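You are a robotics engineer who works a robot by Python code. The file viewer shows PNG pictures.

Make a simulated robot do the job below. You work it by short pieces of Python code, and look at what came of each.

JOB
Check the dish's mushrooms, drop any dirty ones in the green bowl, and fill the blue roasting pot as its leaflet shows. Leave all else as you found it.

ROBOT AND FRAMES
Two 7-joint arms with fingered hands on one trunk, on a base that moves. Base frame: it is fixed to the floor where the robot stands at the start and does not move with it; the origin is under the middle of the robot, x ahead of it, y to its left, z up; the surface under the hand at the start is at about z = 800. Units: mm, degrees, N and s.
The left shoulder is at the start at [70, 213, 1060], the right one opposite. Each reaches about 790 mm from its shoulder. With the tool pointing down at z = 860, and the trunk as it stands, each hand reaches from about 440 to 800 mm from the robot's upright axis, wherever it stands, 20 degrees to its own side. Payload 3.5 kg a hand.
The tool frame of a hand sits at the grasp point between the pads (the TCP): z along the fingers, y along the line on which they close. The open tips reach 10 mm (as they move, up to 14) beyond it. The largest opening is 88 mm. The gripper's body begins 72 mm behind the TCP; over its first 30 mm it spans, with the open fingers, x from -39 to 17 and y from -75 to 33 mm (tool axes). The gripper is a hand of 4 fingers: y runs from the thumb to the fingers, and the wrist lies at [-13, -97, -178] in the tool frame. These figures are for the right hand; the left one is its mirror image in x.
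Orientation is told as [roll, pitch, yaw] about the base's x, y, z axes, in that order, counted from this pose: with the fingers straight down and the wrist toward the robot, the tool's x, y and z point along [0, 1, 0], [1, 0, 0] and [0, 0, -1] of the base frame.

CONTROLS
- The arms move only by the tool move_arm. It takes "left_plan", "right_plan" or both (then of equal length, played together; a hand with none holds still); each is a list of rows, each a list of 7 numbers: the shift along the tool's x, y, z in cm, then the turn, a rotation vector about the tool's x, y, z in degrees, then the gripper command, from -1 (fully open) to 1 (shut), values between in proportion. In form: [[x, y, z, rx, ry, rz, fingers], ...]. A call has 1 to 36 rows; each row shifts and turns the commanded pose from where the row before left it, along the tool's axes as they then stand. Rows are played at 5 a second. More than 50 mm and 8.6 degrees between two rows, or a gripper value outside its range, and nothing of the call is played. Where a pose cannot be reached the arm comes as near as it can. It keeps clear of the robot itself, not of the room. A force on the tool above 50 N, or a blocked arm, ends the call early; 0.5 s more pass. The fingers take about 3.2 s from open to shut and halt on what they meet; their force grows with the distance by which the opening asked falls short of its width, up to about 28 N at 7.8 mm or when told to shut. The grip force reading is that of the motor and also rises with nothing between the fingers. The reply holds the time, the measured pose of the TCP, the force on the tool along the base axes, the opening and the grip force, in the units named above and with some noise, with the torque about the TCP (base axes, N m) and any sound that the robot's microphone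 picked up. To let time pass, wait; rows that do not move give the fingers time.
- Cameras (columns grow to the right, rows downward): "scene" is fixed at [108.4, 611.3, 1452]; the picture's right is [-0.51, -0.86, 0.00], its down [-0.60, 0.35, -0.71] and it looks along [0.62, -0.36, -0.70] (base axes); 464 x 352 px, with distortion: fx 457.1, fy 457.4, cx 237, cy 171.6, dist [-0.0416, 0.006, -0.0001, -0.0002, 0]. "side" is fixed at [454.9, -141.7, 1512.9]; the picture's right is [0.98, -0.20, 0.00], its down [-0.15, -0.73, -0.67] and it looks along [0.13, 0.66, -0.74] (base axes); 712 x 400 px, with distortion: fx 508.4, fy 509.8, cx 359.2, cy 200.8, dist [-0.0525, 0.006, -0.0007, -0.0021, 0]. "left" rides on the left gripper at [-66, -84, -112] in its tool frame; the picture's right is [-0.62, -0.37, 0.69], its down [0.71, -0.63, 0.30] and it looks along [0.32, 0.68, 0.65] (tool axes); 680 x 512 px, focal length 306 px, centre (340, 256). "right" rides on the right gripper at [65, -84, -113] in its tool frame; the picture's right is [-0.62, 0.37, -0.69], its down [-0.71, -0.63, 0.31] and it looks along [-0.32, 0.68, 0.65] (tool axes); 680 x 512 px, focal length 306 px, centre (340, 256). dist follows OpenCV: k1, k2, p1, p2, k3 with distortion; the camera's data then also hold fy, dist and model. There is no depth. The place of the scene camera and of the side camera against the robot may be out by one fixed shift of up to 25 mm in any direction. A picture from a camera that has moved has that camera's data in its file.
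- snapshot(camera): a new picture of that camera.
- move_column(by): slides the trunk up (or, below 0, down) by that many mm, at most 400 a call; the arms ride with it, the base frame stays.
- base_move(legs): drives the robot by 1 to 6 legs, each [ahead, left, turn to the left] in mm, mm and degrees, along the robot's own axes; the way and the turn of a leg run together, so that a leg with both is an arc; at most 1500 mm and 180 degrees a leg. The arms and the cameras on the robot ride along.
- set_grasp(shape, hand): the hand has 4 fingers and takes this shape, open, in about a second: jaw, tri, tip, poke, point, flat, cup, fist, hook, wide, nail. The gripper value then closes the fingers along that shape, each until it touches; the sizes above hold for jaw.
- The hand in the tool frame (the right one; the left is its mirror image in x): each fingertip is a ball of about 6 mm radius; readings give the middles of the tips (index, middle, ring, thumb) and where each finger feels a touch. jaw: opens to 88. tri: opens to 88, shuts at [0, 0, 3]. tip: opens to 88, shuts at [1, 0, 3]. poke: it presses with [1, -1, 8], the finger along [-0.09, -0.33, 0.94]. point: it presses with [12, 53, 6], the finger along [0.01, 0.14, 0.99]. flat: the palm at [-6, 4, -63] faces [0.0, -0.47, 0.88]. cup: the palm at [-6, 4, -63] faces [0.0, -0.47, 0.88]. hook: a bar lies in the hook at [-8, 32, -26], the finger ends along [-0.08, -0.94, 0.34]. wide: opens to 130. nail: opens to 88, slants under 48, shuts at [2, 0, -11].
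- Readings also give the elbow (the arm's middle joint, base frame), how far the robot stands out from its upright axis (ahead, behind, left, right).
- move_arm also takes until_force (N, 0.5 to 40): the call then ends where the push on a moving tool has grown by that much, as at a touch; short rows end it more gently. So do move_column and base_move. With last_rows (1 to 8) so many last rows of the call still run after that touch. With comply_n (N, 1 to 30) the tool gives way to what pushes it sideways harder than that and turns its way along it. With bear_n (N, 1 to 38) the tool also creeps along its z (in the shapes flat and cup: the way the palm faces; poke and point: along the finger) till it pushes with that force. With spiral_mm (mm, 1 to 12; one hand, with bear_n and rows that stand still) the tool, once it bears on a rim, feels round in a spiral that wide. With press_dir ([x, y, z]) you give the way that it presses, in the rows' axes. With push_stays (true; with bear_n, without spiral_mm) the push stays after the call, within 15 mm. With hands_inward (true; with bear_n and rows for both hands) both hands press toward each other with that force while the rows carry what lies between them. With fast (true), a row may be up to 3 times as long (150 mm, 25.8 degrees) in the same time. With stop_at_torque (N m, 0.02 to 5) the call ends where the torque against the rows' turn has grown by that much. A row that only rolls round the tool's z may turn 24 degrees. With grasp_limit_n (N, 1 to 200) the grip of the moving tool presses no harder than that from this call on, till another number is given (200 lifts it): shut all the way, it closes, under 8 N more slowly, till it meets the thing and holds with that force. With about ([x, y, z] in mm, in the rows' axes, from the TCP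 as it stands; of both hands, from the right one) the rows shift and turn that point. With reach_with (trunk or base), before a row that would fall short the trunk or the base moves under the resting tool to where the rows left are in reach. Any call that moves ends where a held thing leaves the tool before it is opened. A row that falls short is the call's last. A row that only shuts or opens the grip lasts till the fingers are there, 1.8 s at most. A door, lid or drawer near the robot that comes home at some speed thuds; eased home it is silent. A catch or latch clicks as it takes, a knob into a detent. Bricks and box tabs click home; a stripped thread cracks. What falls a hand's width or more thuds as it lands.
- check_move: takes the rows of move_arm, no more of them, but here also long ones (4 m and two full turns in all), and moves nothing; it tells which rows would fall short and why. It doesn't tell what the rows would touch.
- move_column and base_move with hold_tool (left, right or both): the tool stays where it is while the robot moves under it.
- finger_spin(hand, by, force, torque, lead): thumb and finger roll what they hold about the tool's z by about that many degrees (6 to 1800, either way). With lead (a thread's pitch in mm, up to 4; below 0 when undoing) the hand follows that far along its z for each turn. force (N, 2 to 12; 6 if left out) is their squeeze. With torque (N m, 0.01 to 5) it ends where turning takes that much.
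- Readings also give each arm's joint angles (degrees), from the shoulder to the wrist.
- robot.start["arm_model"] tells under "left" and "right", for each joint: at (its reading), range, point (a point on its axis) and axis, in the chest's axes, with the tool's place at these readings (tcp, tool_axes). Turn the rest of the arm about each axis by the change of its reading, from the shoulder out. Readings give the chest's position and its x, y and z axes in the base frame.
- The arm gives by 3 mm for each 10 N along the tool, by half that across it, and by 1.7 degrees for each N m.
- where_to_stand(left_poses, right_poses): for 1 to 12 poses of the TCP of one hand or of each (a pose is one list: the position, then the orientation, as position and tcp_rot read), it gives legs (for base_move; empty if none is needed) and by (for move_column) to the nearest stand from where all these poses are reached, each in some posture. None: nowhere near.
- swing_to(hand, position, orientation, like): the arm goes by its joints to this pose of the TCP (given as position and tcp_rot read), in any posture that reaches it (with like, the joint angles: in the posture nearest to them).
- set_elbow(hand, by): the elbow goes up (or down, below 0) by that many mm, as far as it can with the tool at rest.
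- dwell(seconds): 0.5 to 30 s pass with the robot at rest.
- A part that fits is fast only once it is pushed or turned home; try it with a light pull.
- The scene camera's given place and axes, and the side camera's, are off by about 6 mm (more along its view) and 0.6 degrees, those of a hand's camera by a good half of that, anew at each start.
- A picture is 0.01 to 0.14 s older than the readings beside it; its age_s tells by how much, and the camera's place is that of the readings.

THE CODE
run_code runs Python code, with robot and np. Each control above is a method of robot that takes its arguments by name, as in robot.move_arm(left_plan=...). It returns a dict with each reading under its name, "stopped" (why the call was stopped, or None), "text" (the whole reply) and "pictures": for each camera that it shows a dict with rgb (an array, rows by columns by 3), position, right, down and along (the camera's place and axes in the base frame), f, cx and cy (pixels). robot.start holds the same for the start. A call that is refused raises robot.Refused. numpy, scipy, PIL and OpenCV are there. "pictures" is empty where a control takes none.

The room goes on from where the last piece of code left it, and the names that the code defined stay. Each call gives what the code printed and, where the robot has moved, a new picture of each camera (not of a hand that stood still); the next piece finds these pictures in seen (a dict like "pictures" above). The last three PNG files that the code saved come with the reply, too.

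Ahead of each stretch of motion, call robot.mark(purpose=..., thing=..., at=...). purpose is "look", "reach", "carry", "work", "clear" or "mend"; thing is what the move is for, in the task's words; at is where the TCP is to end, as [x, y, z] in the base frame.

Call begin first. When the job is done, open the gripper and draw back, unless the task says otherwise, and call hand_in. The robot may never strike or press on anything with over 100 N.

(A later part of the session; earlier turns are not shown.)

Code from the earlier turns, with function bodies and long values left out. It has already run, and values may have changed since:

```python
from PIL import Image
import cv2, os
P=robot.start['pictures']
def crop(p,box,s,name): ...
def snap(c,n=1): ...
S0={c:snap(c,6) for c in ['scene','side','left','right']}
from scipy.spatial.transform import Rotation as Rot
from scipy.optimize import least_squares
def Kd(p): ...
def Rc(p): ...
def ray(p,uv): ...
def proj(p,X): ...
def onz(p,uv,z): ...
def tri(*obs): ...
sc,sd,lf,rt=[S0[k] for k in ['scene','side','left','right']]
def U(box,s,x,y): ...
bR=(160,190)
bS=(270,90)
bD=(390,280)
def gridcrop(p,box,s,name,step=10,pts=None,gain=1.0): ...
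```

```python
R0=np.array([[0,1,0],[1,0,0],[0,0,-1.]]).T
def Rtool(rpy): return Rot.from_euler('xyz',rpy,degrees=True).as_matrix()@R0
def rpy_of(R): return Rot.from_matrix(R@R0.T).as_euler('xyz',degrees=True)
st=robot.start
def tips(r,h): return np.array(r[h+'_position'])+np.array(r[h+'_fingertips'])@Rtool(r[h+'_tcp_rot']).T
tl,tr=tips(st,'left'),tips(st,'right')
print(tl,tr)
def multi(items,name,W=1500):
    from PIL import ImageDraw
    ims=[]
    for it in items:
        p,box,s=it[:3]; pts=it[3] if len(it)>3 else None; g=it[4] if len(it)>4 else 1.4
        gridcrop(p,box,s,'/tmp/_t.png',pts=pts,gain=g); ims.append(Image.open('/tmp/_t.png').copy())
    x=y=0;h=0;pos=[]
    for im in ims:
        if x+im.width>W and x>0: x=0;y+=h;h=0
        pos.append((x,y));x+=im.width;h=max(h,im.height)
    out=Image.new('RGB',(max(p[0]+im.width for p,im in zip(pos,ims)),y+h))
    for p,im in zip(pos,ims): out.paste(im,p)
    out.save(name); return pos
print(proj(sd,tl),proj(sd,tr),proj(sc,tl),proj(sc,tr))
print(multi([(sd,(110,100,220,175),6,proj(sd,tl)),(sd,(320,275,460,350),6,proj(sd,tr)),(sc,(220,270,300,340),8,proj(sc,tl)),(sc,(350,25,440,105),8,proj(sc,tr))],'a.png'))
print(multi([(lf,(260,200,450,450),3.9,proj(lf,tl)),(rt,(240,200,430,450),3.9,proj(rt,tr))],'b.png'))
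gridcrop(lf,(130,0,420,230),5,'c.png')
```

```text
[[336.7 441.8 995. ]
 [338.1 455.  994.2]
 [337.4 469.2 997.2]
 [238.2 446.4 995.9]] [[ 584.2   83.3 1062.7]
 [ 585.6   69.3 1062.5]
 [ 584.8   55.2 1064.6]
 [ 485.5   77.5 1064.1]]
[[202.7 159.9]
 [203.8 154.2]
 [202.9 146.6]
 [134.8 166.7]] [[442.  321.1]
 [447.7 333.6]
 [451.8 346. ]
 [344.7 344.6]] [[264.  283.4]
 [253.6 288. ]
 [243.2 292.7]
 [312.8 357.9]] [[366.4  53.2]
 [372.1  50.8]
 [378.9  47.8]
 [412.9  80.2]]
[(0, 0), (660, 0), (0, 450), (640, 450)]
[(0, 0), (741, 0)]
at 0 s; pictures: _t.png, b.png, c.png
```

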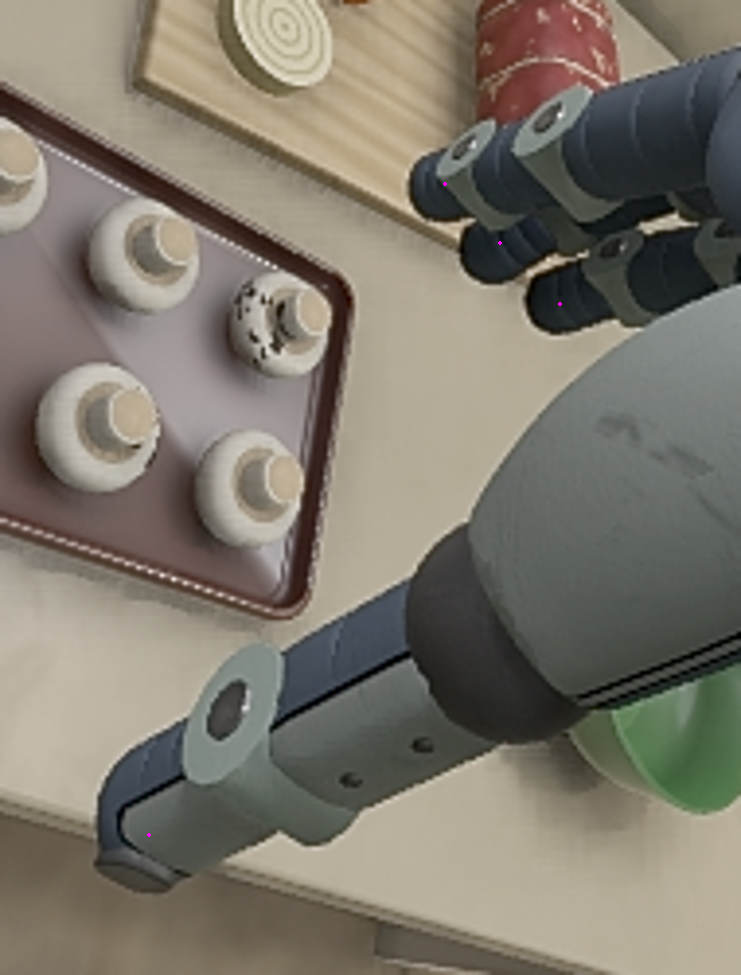

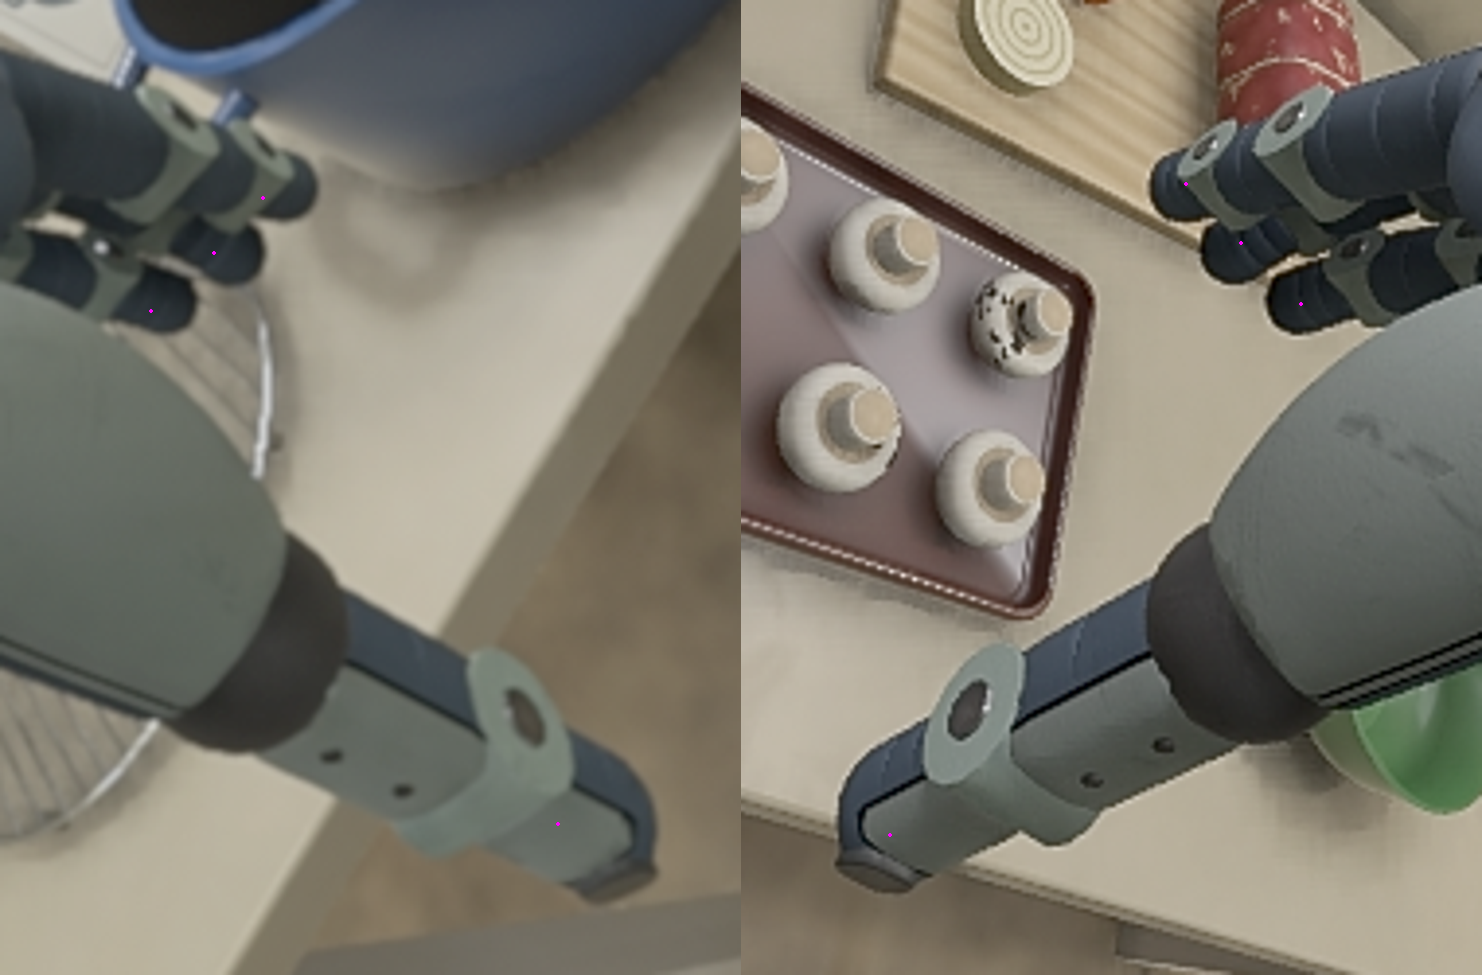

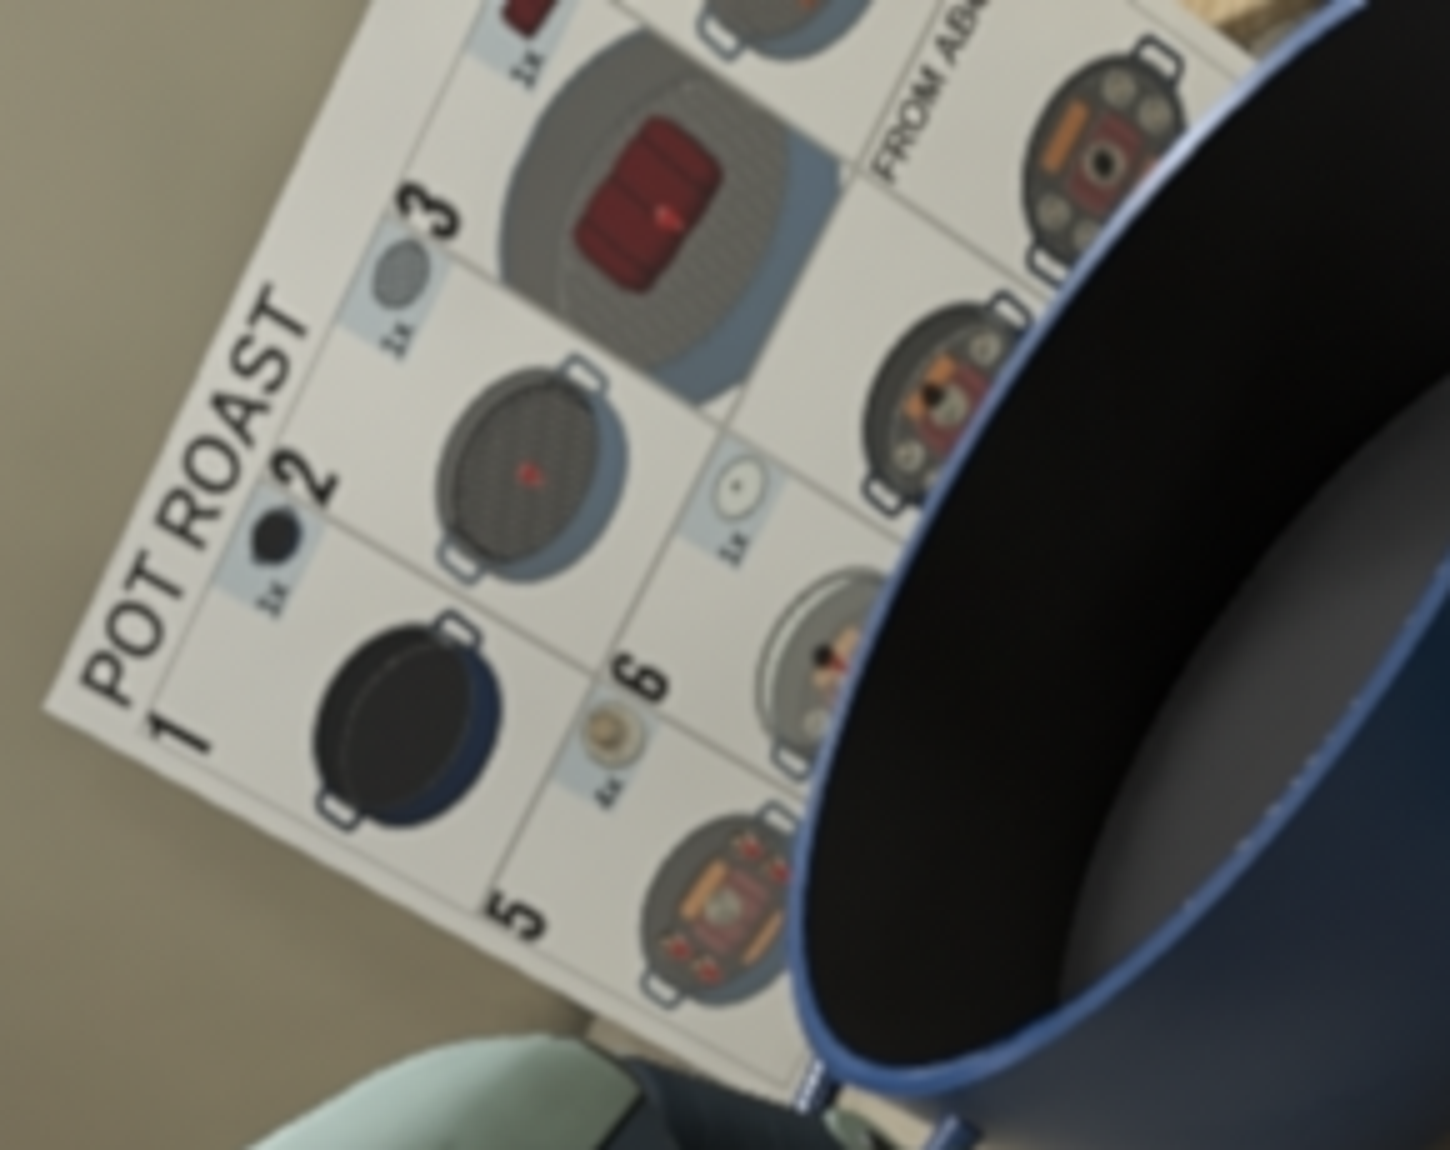

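View /workdir/runs/start0/a.png

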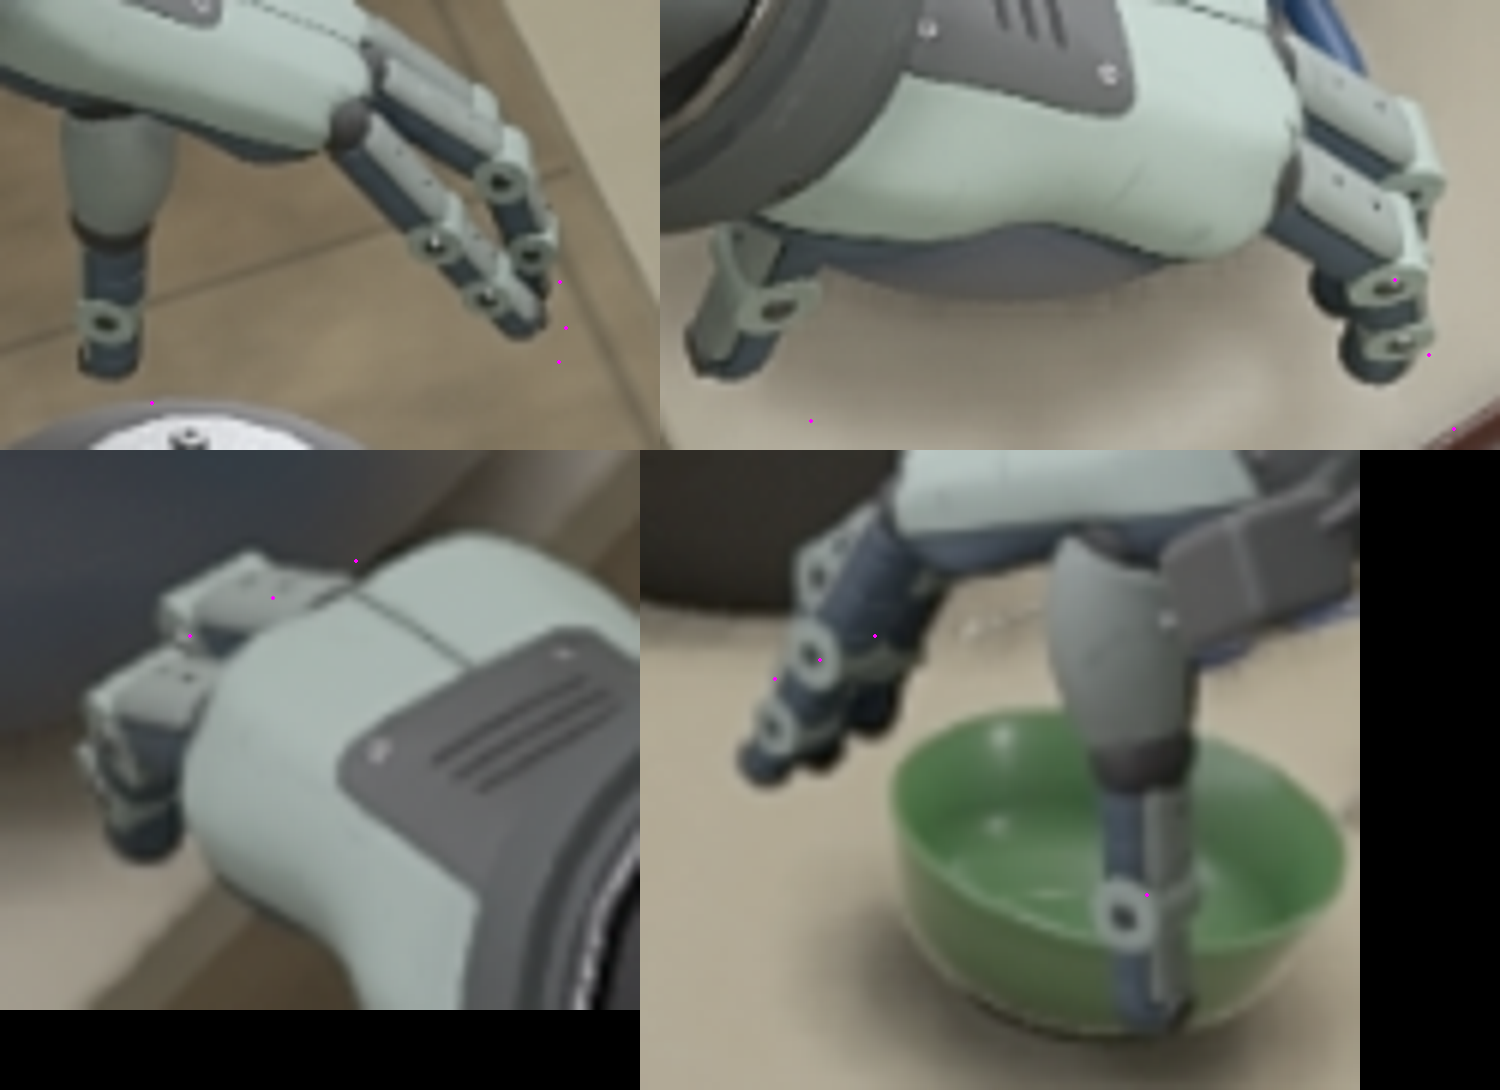

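```python
for k in S0: S0[k]['cam']=k
OBS=[]  # (picture, name or known xyz, uv, sigma px)
def add(p,box,s,d,sig=0.6):
    for n,(x,y) in d.items(): OBS.append((p,n,U(box,s,x,y),sig))
KN={'l%d'%i:tl[i] for i in range(4)}; KN.update({'r%d'%i:tr[i] for i in range(4)})
add(sd,(110,100),6,{'l3':(108,352),'l0':(520,315)},1.2)
add(sd,(320,275),6,{'r3':(72,347),'r2':(716,349),'r1':(680,288)},1.5)
add(sc,(220,270),8,{'l2':(143,375)},1.5)
add(sc,(350,25),8,{'r0':(126,310),'r1':(176,296),'r2':(232,263),'r3':(507,550)},1.2)
add(lf,(260,200),3.9,{'l0':(285,186),'l1':(230,252),'l2':(163,302)},1.5); add(lf,(260,200),3.9,{'l3':(597,838)},3)
add(rt,(240,200),3.9,{'r0':(443,187),'r1':(493,251),'r2':(558,302)},1.5); add(rt,(240,200),3.9,{'r3':(155,826)},3)
add(lf,(130,0),5,dict(TL=(42,710),k8=(1102,163),k7=(932,396),k6=(822,657),g3=(855,168),g2=(728,421),g1=(597,679),a2=(530,475),i1=(274,537),i2=(401,274)))
add(sd,(390,0),4,dict(TL=(357,54),k8=(577,1006),k7=(441,811),k6=(290,679),g3=(609,782),g2=(450,625),g1=(312,492),a2=(442,459),i1=(433,245),i2=(590,370),BL=(39,596),BR=(580,1227)))
add(sc,(0,0),5,dict(k8=(1032,573),k7=(836,652),k6=(641,797),g3=(868,461),g2=(672,573),g1=(446,697),a2=(491,509),i1=(237,411),i2=(489,294),BL=(370,1194),BR=(1182,652)))
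add(rt,(40,0),4,dict(k8=(786,399),k7=(529,111),g3=(785,90),BR=(822,644)))
add(rt,bR,6,dict(on=(918,102),f1=(502,293),n1=(402,580),f2=(749,426),n2=(685,697),f3=(958,537),n3=(917,796),bc=(693,180)))
add(sc,bS,9,dict(on=(62,77),f1=(284,436),n1=(542,562),f2=(437,297),n2=(688,413),f3=(577,166),n3=(823,276),bc=(115,296)))
add(sd,bD,4.5,dict(on=(908,412),f1=(387,355),n1=(213,472),f2=(530,530),bc=(662,397),bc2=(1052,45)))
add(rt,(40,0),4,dict(bc2=(1019,509)))
CAMS=['scene','side','left','right']
COR={k:np.zeros(6) for k in CAMS}
def cor(p,c=None):
    c=COR[p['cam']] if c is None else c
    R=Rc(p); q=dict(p); q['position']=np.array(p['position'])+R.T@c[:3]
    R2=Rot.from_rotvec(np.radians(c[3:])).as_matrix()@R
    q['right'],q['down'],q['along']=R2; return q
PT={}
def bundle(verbose=True):
    names=sorted({n for _,n,_,_ in OBS if n not in KN})
    X0=np.array([tri(*[(cor(p),uv) for p,m,uv,_ in OBS if m==n])[0] for n in names])
    idx={n:i for i,n in enumerate(names)}
    groups={}
    for o in OBS: groups.setdefault(id(o[0]),[]).append(o)
    def f(x):
        C={k:x[6*i:6*i+6] for i,k in enumerate(CAMS)}; X=x[24:].reshape(-1,3); r=[]
        for g in groups.values():
            p=g[0][0]; q=cor(p,C[p['cam']])
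            Y=np.array([KN[o[1]] if o[1] in KN else X[idx[o[1]]] for o in g])
            r+=list(((proj(q,Y)-np.array([o[2] for o in g]))/np.array([o[3] for o in g])[:,None]).ravel())
        for k in CAMS:
            s=(16,.5) if k in('scene','side') else (2.5,.3)
            r+=list(C[k][:3]/s[0])+list(C[k][3:]/s[1])
        return np.array(r)
    s=least_squares(f,np.r_[np.concatenate([COR[k] for k in CAMS]),X0.ravel()],loss='soft_l1')
    for i,k in enumerate(CAMS): COR[k]=s.x[6*i:6*i+6]; print(k,COR[k][:3],list(COR[k][3:].round(2)))
    for n in names: PT[n]=s.x[24:].reshape(-1,3)[idx[n]]
    r=f(s.x); print('rms',np.sqrt(np.mean(r**2)))
    i=0
    for g in groups.values():
        for o in g:
            if np.linalg.norm(r[i:i+2])>2: print('bad',o[0]['cam'],o[1],r[i:i+2])
            i+=2
    if verbose:
        for n in names: print(n,PT[n])
bundle()
```

```text
scene [  7.7 -21.2  18.4] [np.float64(0.02), np.float64(0.1), np.float64(0.17)]
side [11.4  9.1 -6.2] [np.float64(0.16), np.float64(-0.13), np.float64(0.19)]
left [-3.4  1.3  1.7] [np.float64(-0.17), np.float64(-0.19), np.float64(0.13)]
right [ 0.5 -0.6 -5.6] [np.float64(-0.04), np.float64(0.1), np.float64(-0.35)]
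rms 0.5363870798392464
bad scene BR [-0.6 -2.1]
BL [702.5 593.8 801.6]
BR [821.6 191.1 803.4]
TL [ 844.6  636.5 1065.2]
a2 [837.4 468.2 969.2]
bc [780.   93.5 808.9]
bc2 [977.1 187.4 808.8]
f1 [686.7 112.4 842.1]
f2 [709.3  51.3 842.6]
f3 [730.7  -8.3 845.2]
g1 [800.  508.  924.5]
g2 [826.9 410.4 925.6]
g3 [856.4 315.5 924.4]
i1 [ 850.1  540.  1027.4]
i2 [ 878.6  443.4 1027.4]
k6 [779.4 451.2 866. ]
k7 [812.2 355.8 873.6]
k8 [834.1 256.8 860.4]
n1 [622.7  87.8 841.9]
n2 [647.4  25.6 841. ]
n3 [670.1 -35.5 841.7]
on [846.8  65.6 826.8]
at 0 s; pictures: none, as the robot has not moved
```

```python
def multi(items,name,W=1500):
    from PIL import ImageDraw
    ims=[]
    for it in items:
        p,box,s=it[:3]; pts=it[3] if len(it)>3 else None; g=it[4] if len(it)>4 else 1.4
        a=p['rgb']; a=(255*(a/255.)**(1/g)).astype(np.uint8)
        im=Image.fromarray(a).crop(box); im=im.resize((int(round(im.width*s)),int(round(im.height*s))),Image.BICUBIC)
        d=ImageDraw.Draw(im)
        if pts is not None:
            for q in pts:
                x=(q[0]+.5-box[0])*s;y=(q[1]+.5-box[1])*s
                if abs(x)<1e4 and abs(y)<1e4: d.ellipse([x-1.5,y-1.5,x+1.5,y+1.5],fill=(255,0,255))
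        ims.append(im)
    x=y=0;h=0;pos=[]
    for im in ims:
        if x+im.width>W and x>0: x=0;y+=h;h=0
        pos.append((x,y));x+=im.width;h=max(h,im.height)
    out=Image.new('RGB',(max(p[0]+im.width for p,im in zip(pos,ims)),y+h))
    for p,im in zip(pos,ims): out.paste(im,p)
    out.save(name); return pos
csc,csd,clf,crt=[cor(p) for p in (sc,sd,lf,rt)]
def ell(cx,cy,a,b,ang,z,n=90):
    t=np.linspace(0,2*np.pi,n,endpoint=False); u=np.array([np.cos(np.radians(ang)),np.sin(np.radians(ang))]); v=np.array([-u[1],u[0]])
    xy=np.array([cx,cy])+np.outer(a*np.cos(t),u)+np.outer(b*np.sin(t),v)
    return np.c_[xy,np.full(n,z)]
def fitell(obs,x0,fixz=None):
    def f(x):
        x=list(x)
        if fixz is not None: x=x[:5]+[fixz]
        E=ell(*x,n=360); r=[]
        for p,uvs in obs:
            q=proj(p,E); q2=np.roll(q,-1,0); d=q2-q
            for uv in uvs:
                t=np.clip(((uv-q)*d).sum(1)/(d*d).sum(1),0,1); e=uv-(q+t[:,None]*d); i=np.argmin((e*e).sum(1))
                r.append((d[i,0]*e[i,1]-d[i,1]*e[i,0])/np.linalg.norm(d[i]))
        return np.array(r)
    s=least_squares(f,x0,loss='soft_l1'); return s.x,np.sqrt(np.mean(f(s.x)**2))
def UU(box,s,l): return [np.array(U(box,s,*q)) for q in l]
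obs=[(csd,UU((230,30),6,[(330,940),(400,805),(500,738),(640,710),(800,730),(950,800),(1080,900),(1165,1005)])+UU((390,0),4,[(180,940),(160,1045)])),
     (csc,UU((0,200),6,[(853,130),(880,260),(970,350),(1150,402)])+UU((0,0),5,[(790,920),(1000,770),(1200,717)])+UU(bS,9,[(100,545),(250,655),(310,850)])),
     (crt,UU((40,0),4,[(200,130),(400,370),(462,570),(430,690)])),
     (clf,UU((130,0),5,[(1200,135),(950,480),(800,900),(900,1082),(1100,990),(1400,650)]))]
rim,e=fitell(obs,[590,330,155,115,106,930]); print(rim,e)
E=ell(*rim)
multi([(sc,(110,120,320,320),3.6,proj(csc,E),2),(sd,(260,130,460,330),3.6,proj(csd,E),2),(lf,(270,0,510,260),3,proj(clf,E),2),(rt,(0,0,240,280),3,proj(crt,E),2)],'a.png')
```

```text
[566.  356.6 149.  108.  107.2 910.9] 0.5757807749887509
at 0 s; pictures: a.png
```

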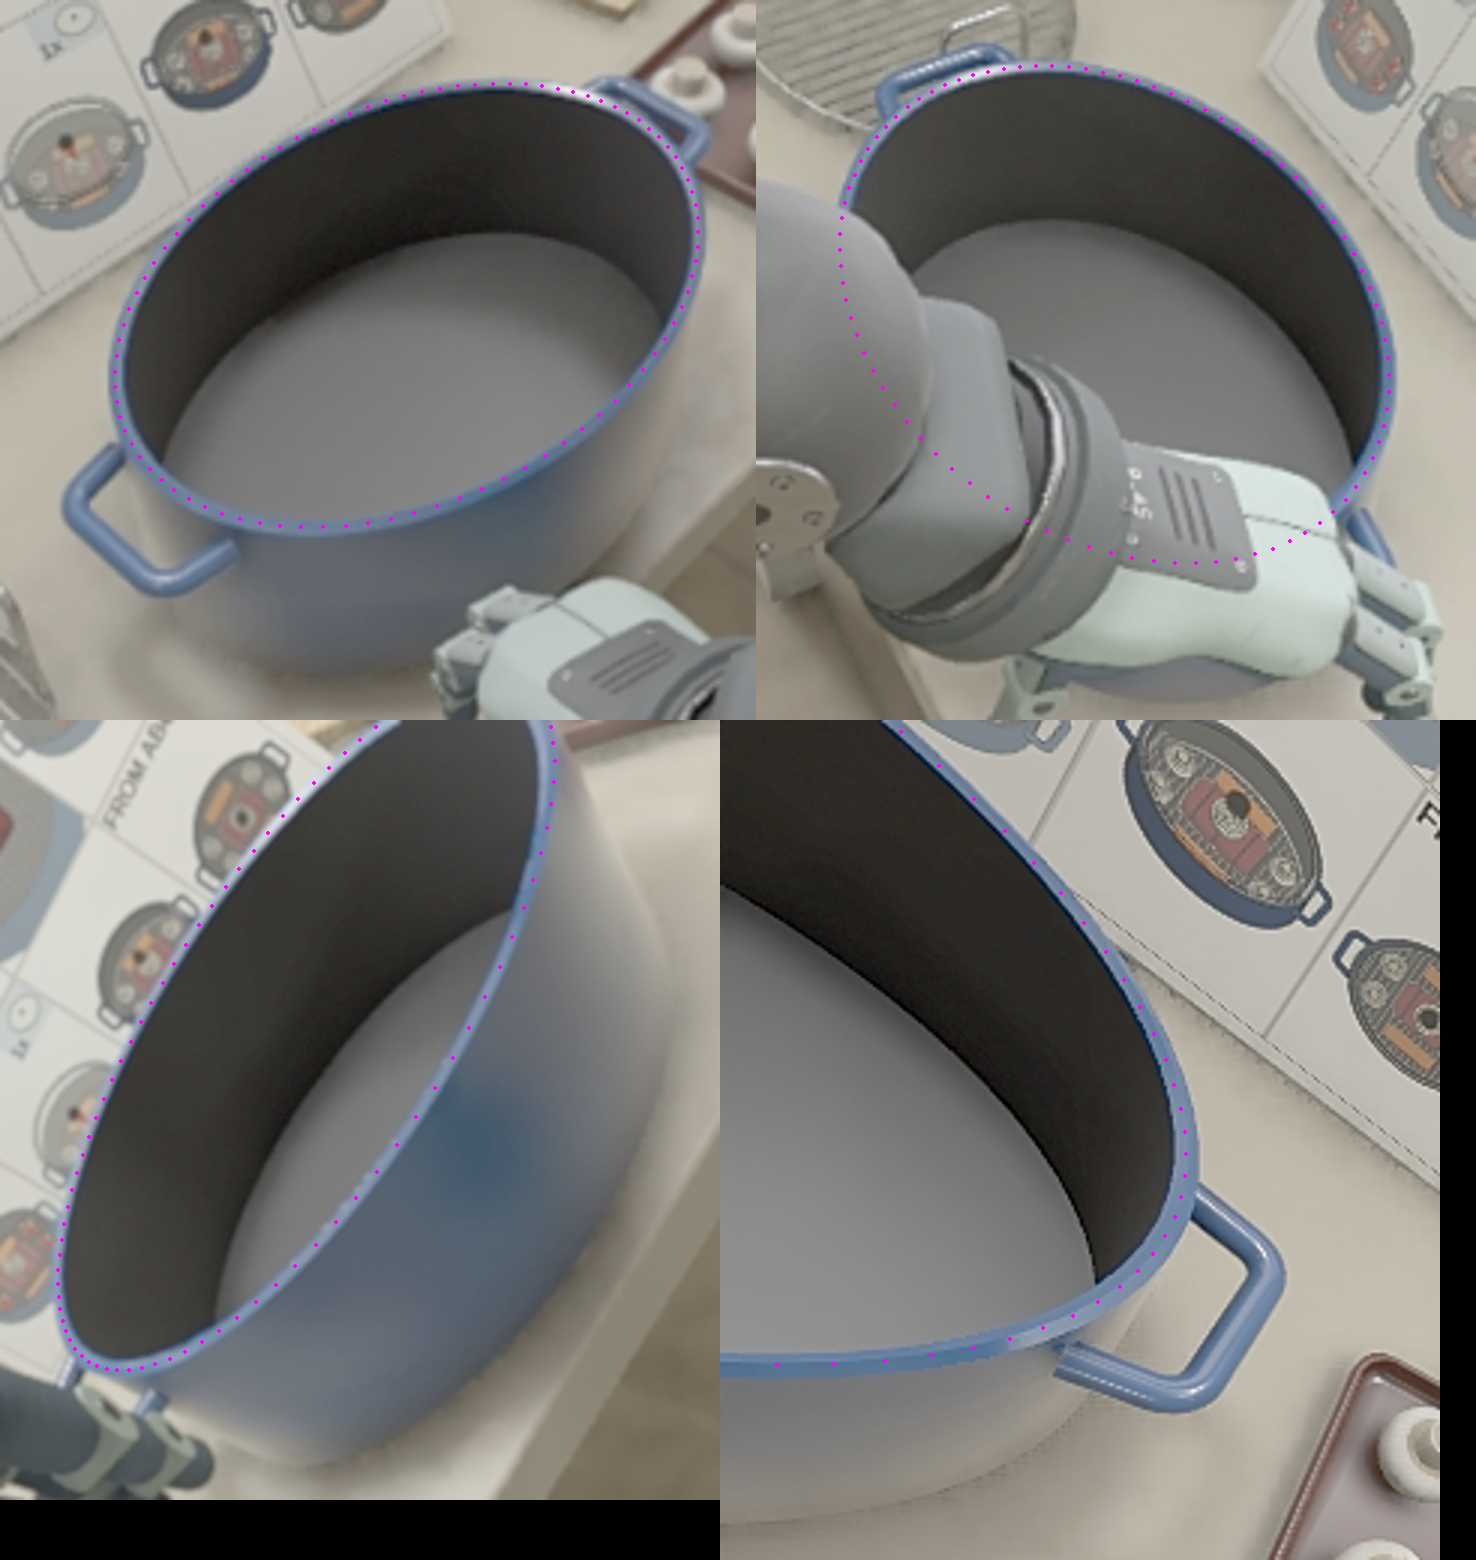

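```python
obs=[(csc,UU((110,120),3.6,[(168,450),(220,365),(400,250),(500,233),(600,257),(655,310)])),
     (csd,UU((260,130),3.6,[(920-756,270),(1060-756,220),(1200-756,260),(1300-756,350),(1345-756,450)])),
     (clf,UU((270,0),3,[(216,1310-720),(260,1170-720),(400,980-720),(500,912-720)])),
     (crt,UU((0,0),3,[(10,895-720),(200,1025-720),(330,1165-720),(373,1270-720)]))]
flo,e=fitell(obs,[566,356,140,100,107,805]); print('floor',flo,e)
obs=[(csd,UU((230,30),6,[(122,550),(150,460),(270,383),(400,368),(550,412),(660,510),(711,630),(150,670),(240,765),(350,812)])),
     (csc,UU((0,200),6,[(10,735),(150,635),(300,567),(480,530),(753,740),(735,880)])),
     (clf,UU((180,190),5,[(738,470),(742,560),(732,650),(590,990),(520,1070),(400,1128),(320,1070),(293,930)]))]
rk,e=fitell(obs,[450,700,135,95,107,812]); print('rack',rk,e)
obs=[(csd,UU((230,30),6,[(637,270),(680,170),(850,113),(1050,152),(1200,255),(680,385),(800,490),(950,548),(1080,558)])),
     (csc,UU((0,200),6,[(10,101),(100,140),(153,250),(125,390),(10,560)]))]
lid,e=fitell(obs,[700,780,150,110,107,812]); print('lid',lid,e)
for z in (830,840,850,860): print('knob',onz(csd,U((230,30),6,949,207),z),onz(csd,U((230,30),6,901,215),z),onz(csd,U((230,30),6,997,215),z))
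for z in (810,815,820,830): print('knob foot',onz(csd,U((230,30),6,945,275),z))
print('near handle',tri((csd,U((230,30),6,612,608)),(csc,U((0,200),6,565,412))),tri((csd,U((230,30),6,500,645)),(csc,U((0,200),6,675,515))))
print('far handle feet',tri((csd,U((230,30),6,213,405)),(clf,U((180,190),5,340,1097))),tri((csd,U((230,30),6,330,370)),(clf,U((180,190),5,298,992))))
print('far handle top',tri((csd,U((230,30),6,192,248)),(clf,U((180,190),5,143,1100))))
for z in (875,885,895): print(z,onz(csd,U((230,30),6,192,242),z),onz(csd,U((230,30),6,308,210),z))
print('edge',[onz(clf,q,800) for q in [(600,0),(450,222),(380,350),(300,490)]],[onz(csd,q,800) for q in [(194,95),(398,38),(330,400)]],[onz(crt,q,800) for q in [(0,338),(250,408),(541,490),(296,99)]])
print('leaflet TR',tri((csd,U((390,0),4,1129,624)),(csc,(182,-4))))
multi([(sd,(230,30,460,200),4,np.r_[proj(csd,ell(*rk)),proj(csd,ell(*lid))]),(sc,(0,200,140,352),4,np.r_[proj(csc,ell(*rk)),proj(csc,ell(*lid))]),(sc,(210,0,464,130),5.5)],'a.png')
# leaflet rectified
o=PT['TL']; ex=(PT['BR']-PT['BL']); W=np.linalg.norm(ex); ex/=W; ey=PT['BL']-PT['TL']; ey-=ex*(ey@ex); H=np.linalg.norm(ey); ey/=H; print(W,H)
def rect(p,o,ex,ey,x0,x1,y0,y1,s,g=1.4):
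    xs,ys=np.meshgrid(np.arange(x0,x1,1/s),np.arange(y0,y1,1/s))
    X=o+xs.reshape(-1,1)*ex+ys.reshape(-1,1)*ey; q=proj(p,X).astype(np.float32)
    a=cv2.remap(p['rgb'],q[:,0].reshape(xs.shape),q[:,1].reshape(xs.shape),cv2.INTER_CUBIC)
    return (255*(a/255.)**(1/g)).astype(np.uint8)
Image.fromarray(rect(crt,o,ex,ey,205,420,170,300,7)).save('b.png')
Image.fromarray(rect(csd,o,ex,ey,0,420,0,300,3.6)).save('c.png')
LEAF=(o,ex,ey)
```

```text
floor [567.2 356.2 144.5 103.8 106.7 807.2] 0.7325351866498845
rack [504.3 696.9 132.7  96.7 106.9 811.3] 0.6463945247904573
lid [732.6 821.2 155.8 114.6 105.7 804. ] 0.3985150340186529
knob [740.9 857.7 830. ] [720.8 855.8 830. ] [758.2 848.7 830. ]
knob [736.8 842.9 840. ] [717.1 841.  840. ] [753.9 834.  840. ]
knob [732.7 828.  850. ] [713.3 826.2 850. ] [749.6 819.2 850. ]
knob [728.7 813.2 860. ] [709.5 811.4 860. ] [745.3 804.5 860. ]
knob foot [736. 841. 810.]
knob foot [734.1 833.9 815. ]
knob foot [732.2 826.8 820. ]
knob foot [728.3 812.6 830. ]
near handle (array([562.2, 582.7, 881.7]), [0.2, 0.2]) (array([523.2, 569.6, 881.9]), [2.0, 2.0])
far handle feet (array([444.1, 810.5, 812.6]), [1.3, 1.3]) (array([489.7, 824.3, 812.4]), [1.4, 1.4])
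far handle top (array([445.6, 813.4, 878.3]), [0.1, 0.1])
875 [445.8 822.4 875. ] [489.4 834.7 875. ]
885 [446.1 807.  885. ] [489.  819.2 885. ]
895 [446.4 791.7 895. ] [488.6 803.6 895. ]
edge [array([488.7, 125.6, 800. ]), array([427.6, 387.8, 800. ]), array([369.1, 551.9, 800. ]), array([302.9, 751. , 800. ])] [array([282.6, 866.5, 800. ]), array([ 809.1, 1016.5,  800. ]), array([479.1, 111.4, 800. ])] [array([475.9, 191.2, 800. ]), array([547.1, -39.3, 800. ]), array([ 831.3, -962.6,  800. ]), array([1056.8,  229.6,  800. ])]
leaflet TR (array([ 963.8,  233.6, 1065.3]), [0.9, 0.9])
419.9468041986114 302.56294414107003
at 0 s; pictures: a.png, b.png, c.png
```

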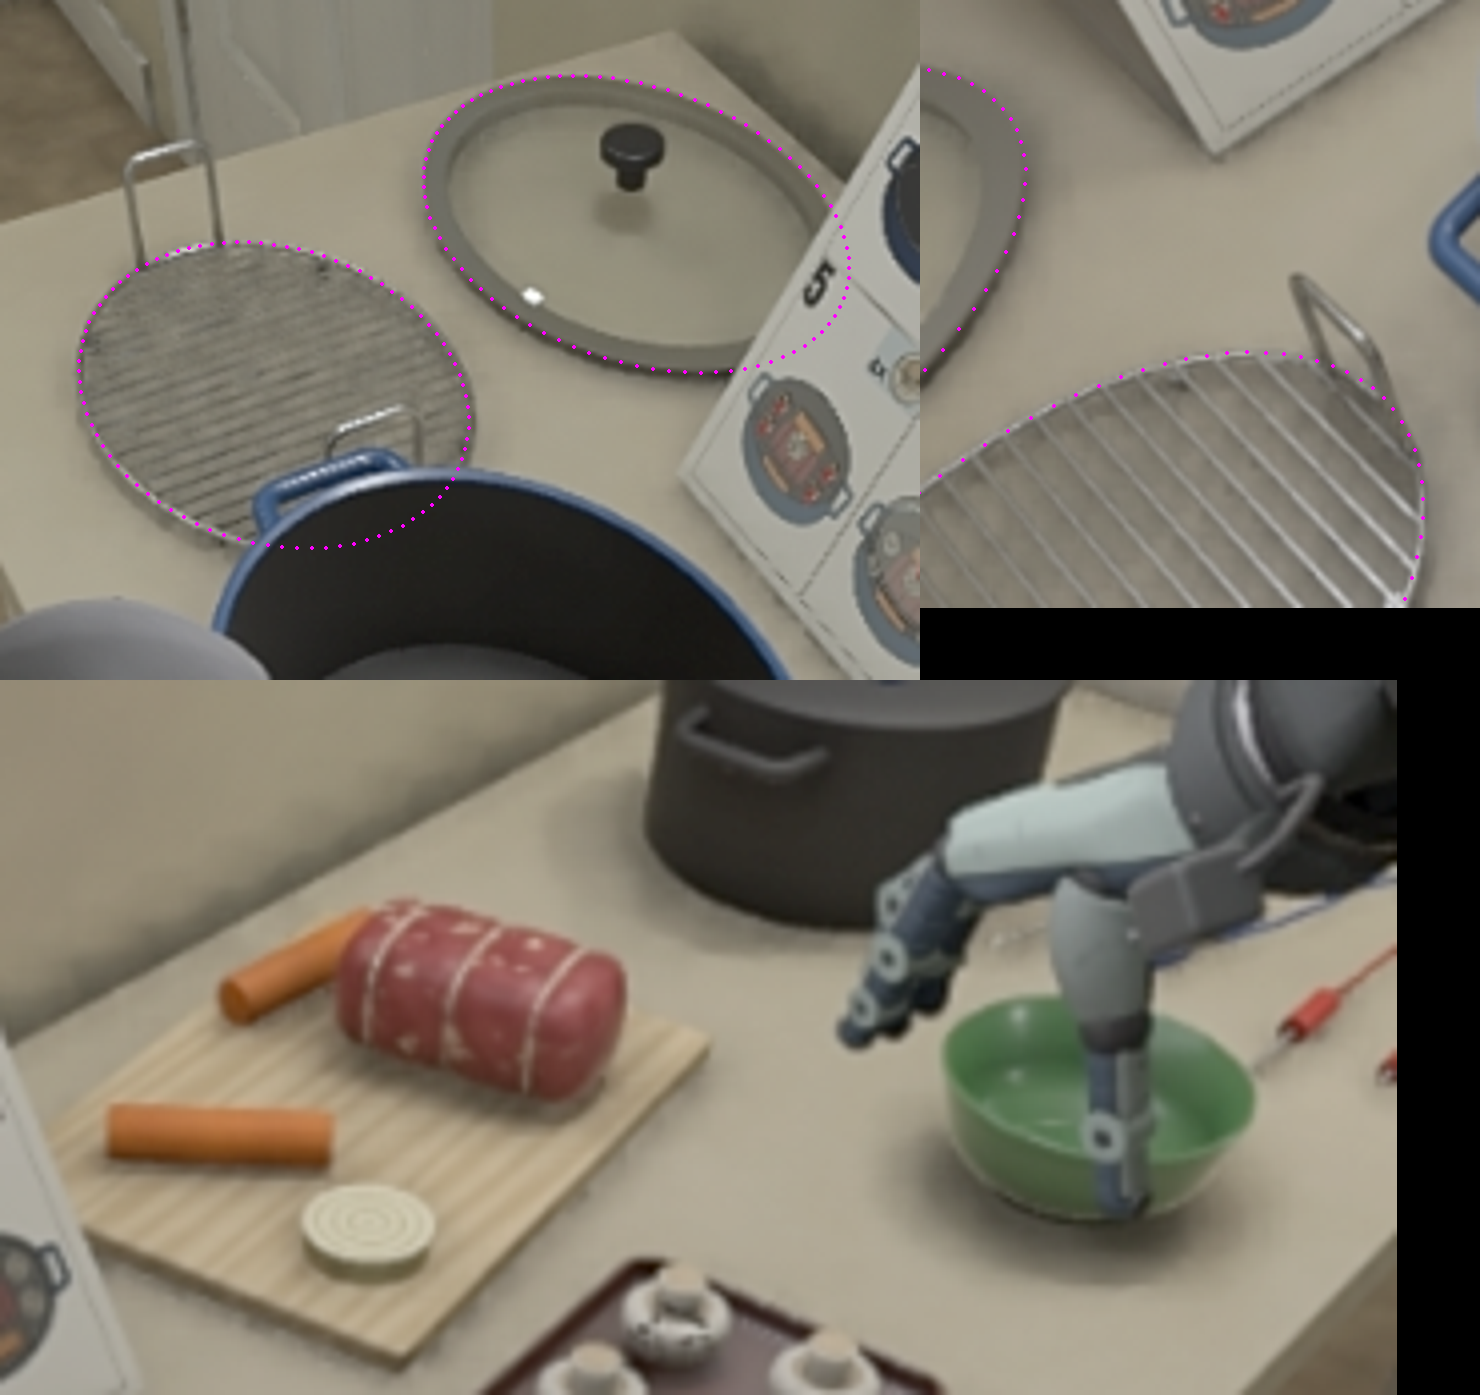

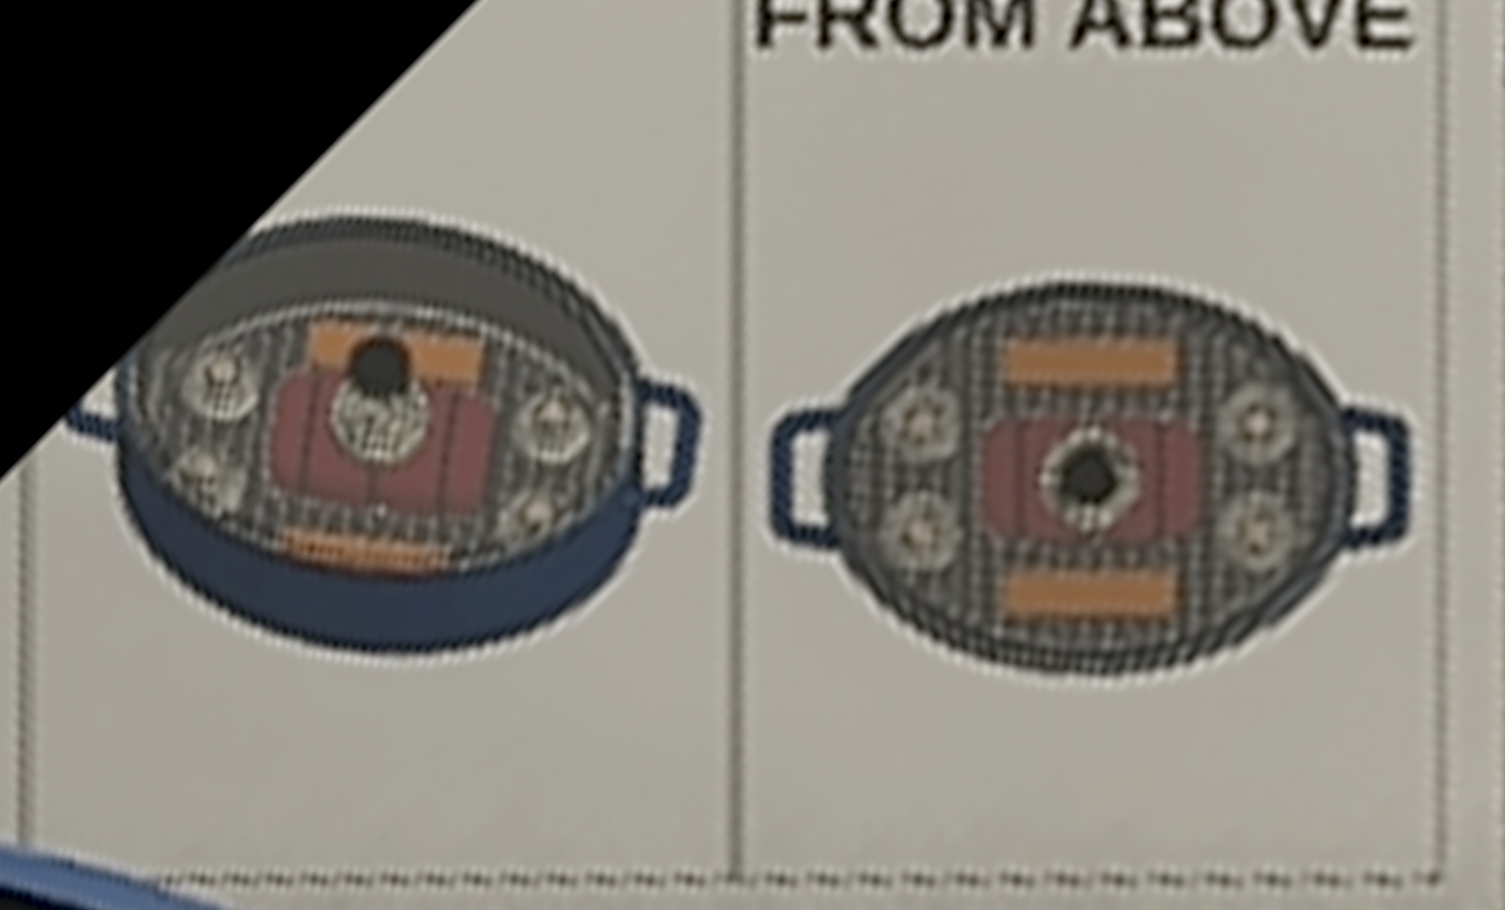

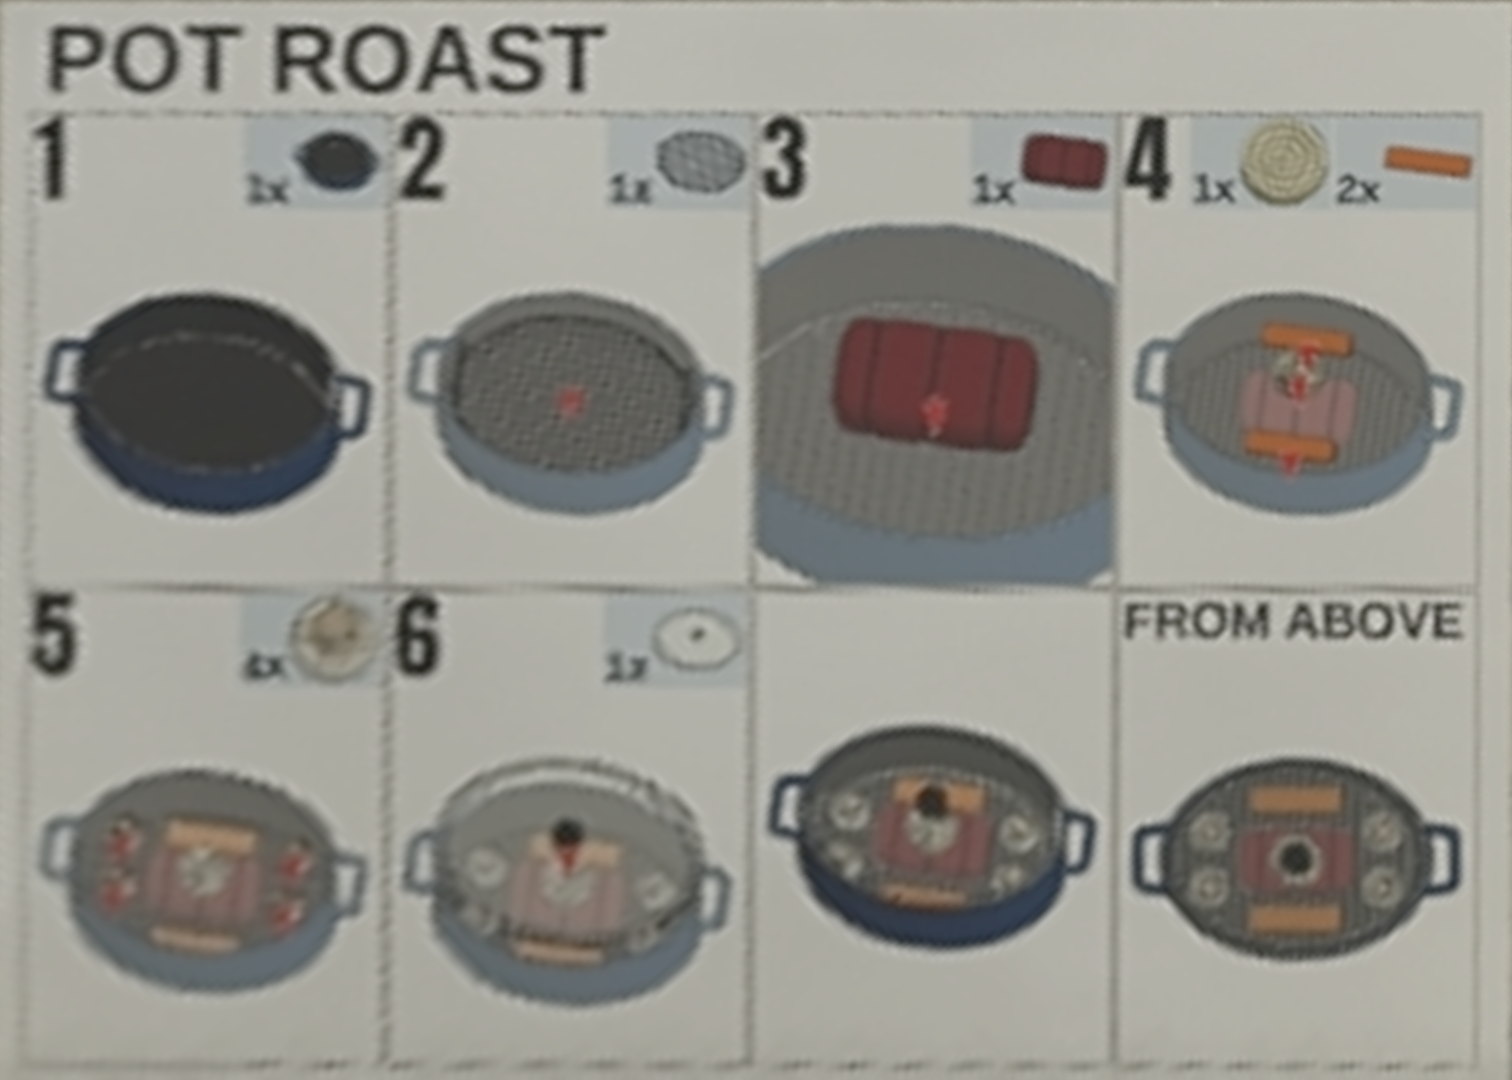

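```python
TH=17.0
eV=np.array([np.cos(np.radians(TH)),np.sin(np.radians(TH)),0]); eU=np.array([-eV[1],eV[0],0]); eZ=np.array([0,0,1.])
def T(X): X=np.array(X,float); return np.stack([X@eV,X@eU,X@eZ],-1)
def B(v,u,z): return v*eV+u*eU+z*eZ
print(multi([(rt,(270,120,420,250),5),(sc,(215,25,345,125),5.5),(rt,(370,345,470,450),5),(sd,(560,300,712,400),6)],'a.png'))
for n in ['n1','n2','n3','f1','f2','f3','on','bc','bc2','BL','BR','TL']: print(n,T(PT[n]))
b=(210,0);s=5.5
def Sq(x,y): return U(b,s,x,y-680)
print('c1 far end top',tri((csd,U(bD,4.5,1132,153)),(crt,U((40,0),4,1122,592)),(csc,Sq(108,1118))))
for z in (820,822): 
    print('c1 near end centre',T(onz(csd,U(bD,4.5,1118,437),z)),T(onz(csc,Sq(331,1140),z)),'far',T(onz(csc,Sq(108,1133),z)))
    print('c2 end centre',T(onz(csc,Sq(235,1001),z)),T(onz(csc,Sq(375,930),z)))
print('c1 dia',np.linalg.norm(onz(csd,U(bD,4.5,1075,420),822)-onz(csd,U(bD,4.5,1165,420),822)))
on,e=fitell([(csd,UU(bD,4.5,[(818,395),(880,329),(965,358),(999,430),(935,499),(850,468)]))],[846,65,28,27,0,0],fixz=826.8);print('onion',on,e)
bw,e=fitell([(csc,[np.array(Sq(*q)) for q in [(944,1055),(980,1008),(1040,997),(1200,1030),(1254,1100),(1220,1148),(1160,1160),(1050,1143),(980,1108)]]),(crt,UU((240,200),3.9,[(612,715),(640,770),(700,813),(735,803)]))],[740,-250,65,64,0,850]);print('bowl',bw,e,T([bw[0],bw[1],bw[5]]))
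for z in (818,822):
    c,e=fitell([(csd,UU(bD,4.5,[(311,385),(330,337),(385,318),(430,345),(445,390),(420,440),(380,454),(330,430)]))],[686,112,21,20,0,0],fixz=z);print('cap',c,e)
c,e=fitell([(csd,UU(bD,4.5,[(357,355),(388,327),(418,355),(388,385),(366,335),(409,376)]))],[686,112,9,10,0,0],fixz=842);print('stem',c,e)
print('black pot base',[T(onz(csc,Sq(*q),800)) for q in [(645,830),(720,900),(860,930)]])
```

```text
[(0, 0), (750, 0), (0, 650), (500, 650)]
n1 [621.2 -98.1 841.9]
n2 [ 626.6 -164.8  841. ]
n3 [ 630.5 -229.8  841.7]
f1 [689.5 -93.2 842.1]
f2 [ 693.3 -158.3  842.6]
f3 [ 696.3 -221.6  845.2]
on [ 829.  -184.8  826.8]
bc [ 773.3 -138.6  808.9]
bc2 [ 989.2 -106.5  808.8]
BL [845.4 362.4 801.6]
BR [841.6 -57.5 803.4]
TL [ 993.8  361.8 1065.2]
c1 far end top (array([960.9, 128.8, 836.2]), [0.6, 0.9, 1.2])
c1 near end centre [ 886.4 -223.5  820. ] [ 886.7 -229.8  820. ] far [ 963.9 -165.6  820. ]
c2 end centre [ 997.6 -290.1  820. ] [ 991.5 -389.7  820. ]
c1 near end centre [ 885.  -223.7  822. ] [ 884.9 -227.4  822. ] far [ 961.8 -163.4  822. ]
c2 end centre [ 995.4 -287.5  822. ] [ 989.3 -386.8  822. ]
c1 dia 29.454810846691373
onion [846.9  65.7  29.6  27.2  25.7   0. ] 0.0026407883660723355
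bowl [ 748.6 -257.2   67.5   67.4   14.8  853.3] 0.27180134342763035 [ 640.7 -464.8  853.3]
cap [688.3 113.1  23.4  20.8  47.7   0. ] 0.06882384407871149
cap [687.  111.6  20.7  23.3 -42.3   0. ] 0.06882384408300918
stem [686.5 112.1  10.2   8.9  31.1   0. ] 0.032856216082022195
black pot base [array([ 974.7, -607.1,  800. ]), array([ 900.4, -569.1,  800. ]), array([ 829.3, -592.9,  800. ])]
at 0 s; pictures: a.png
```

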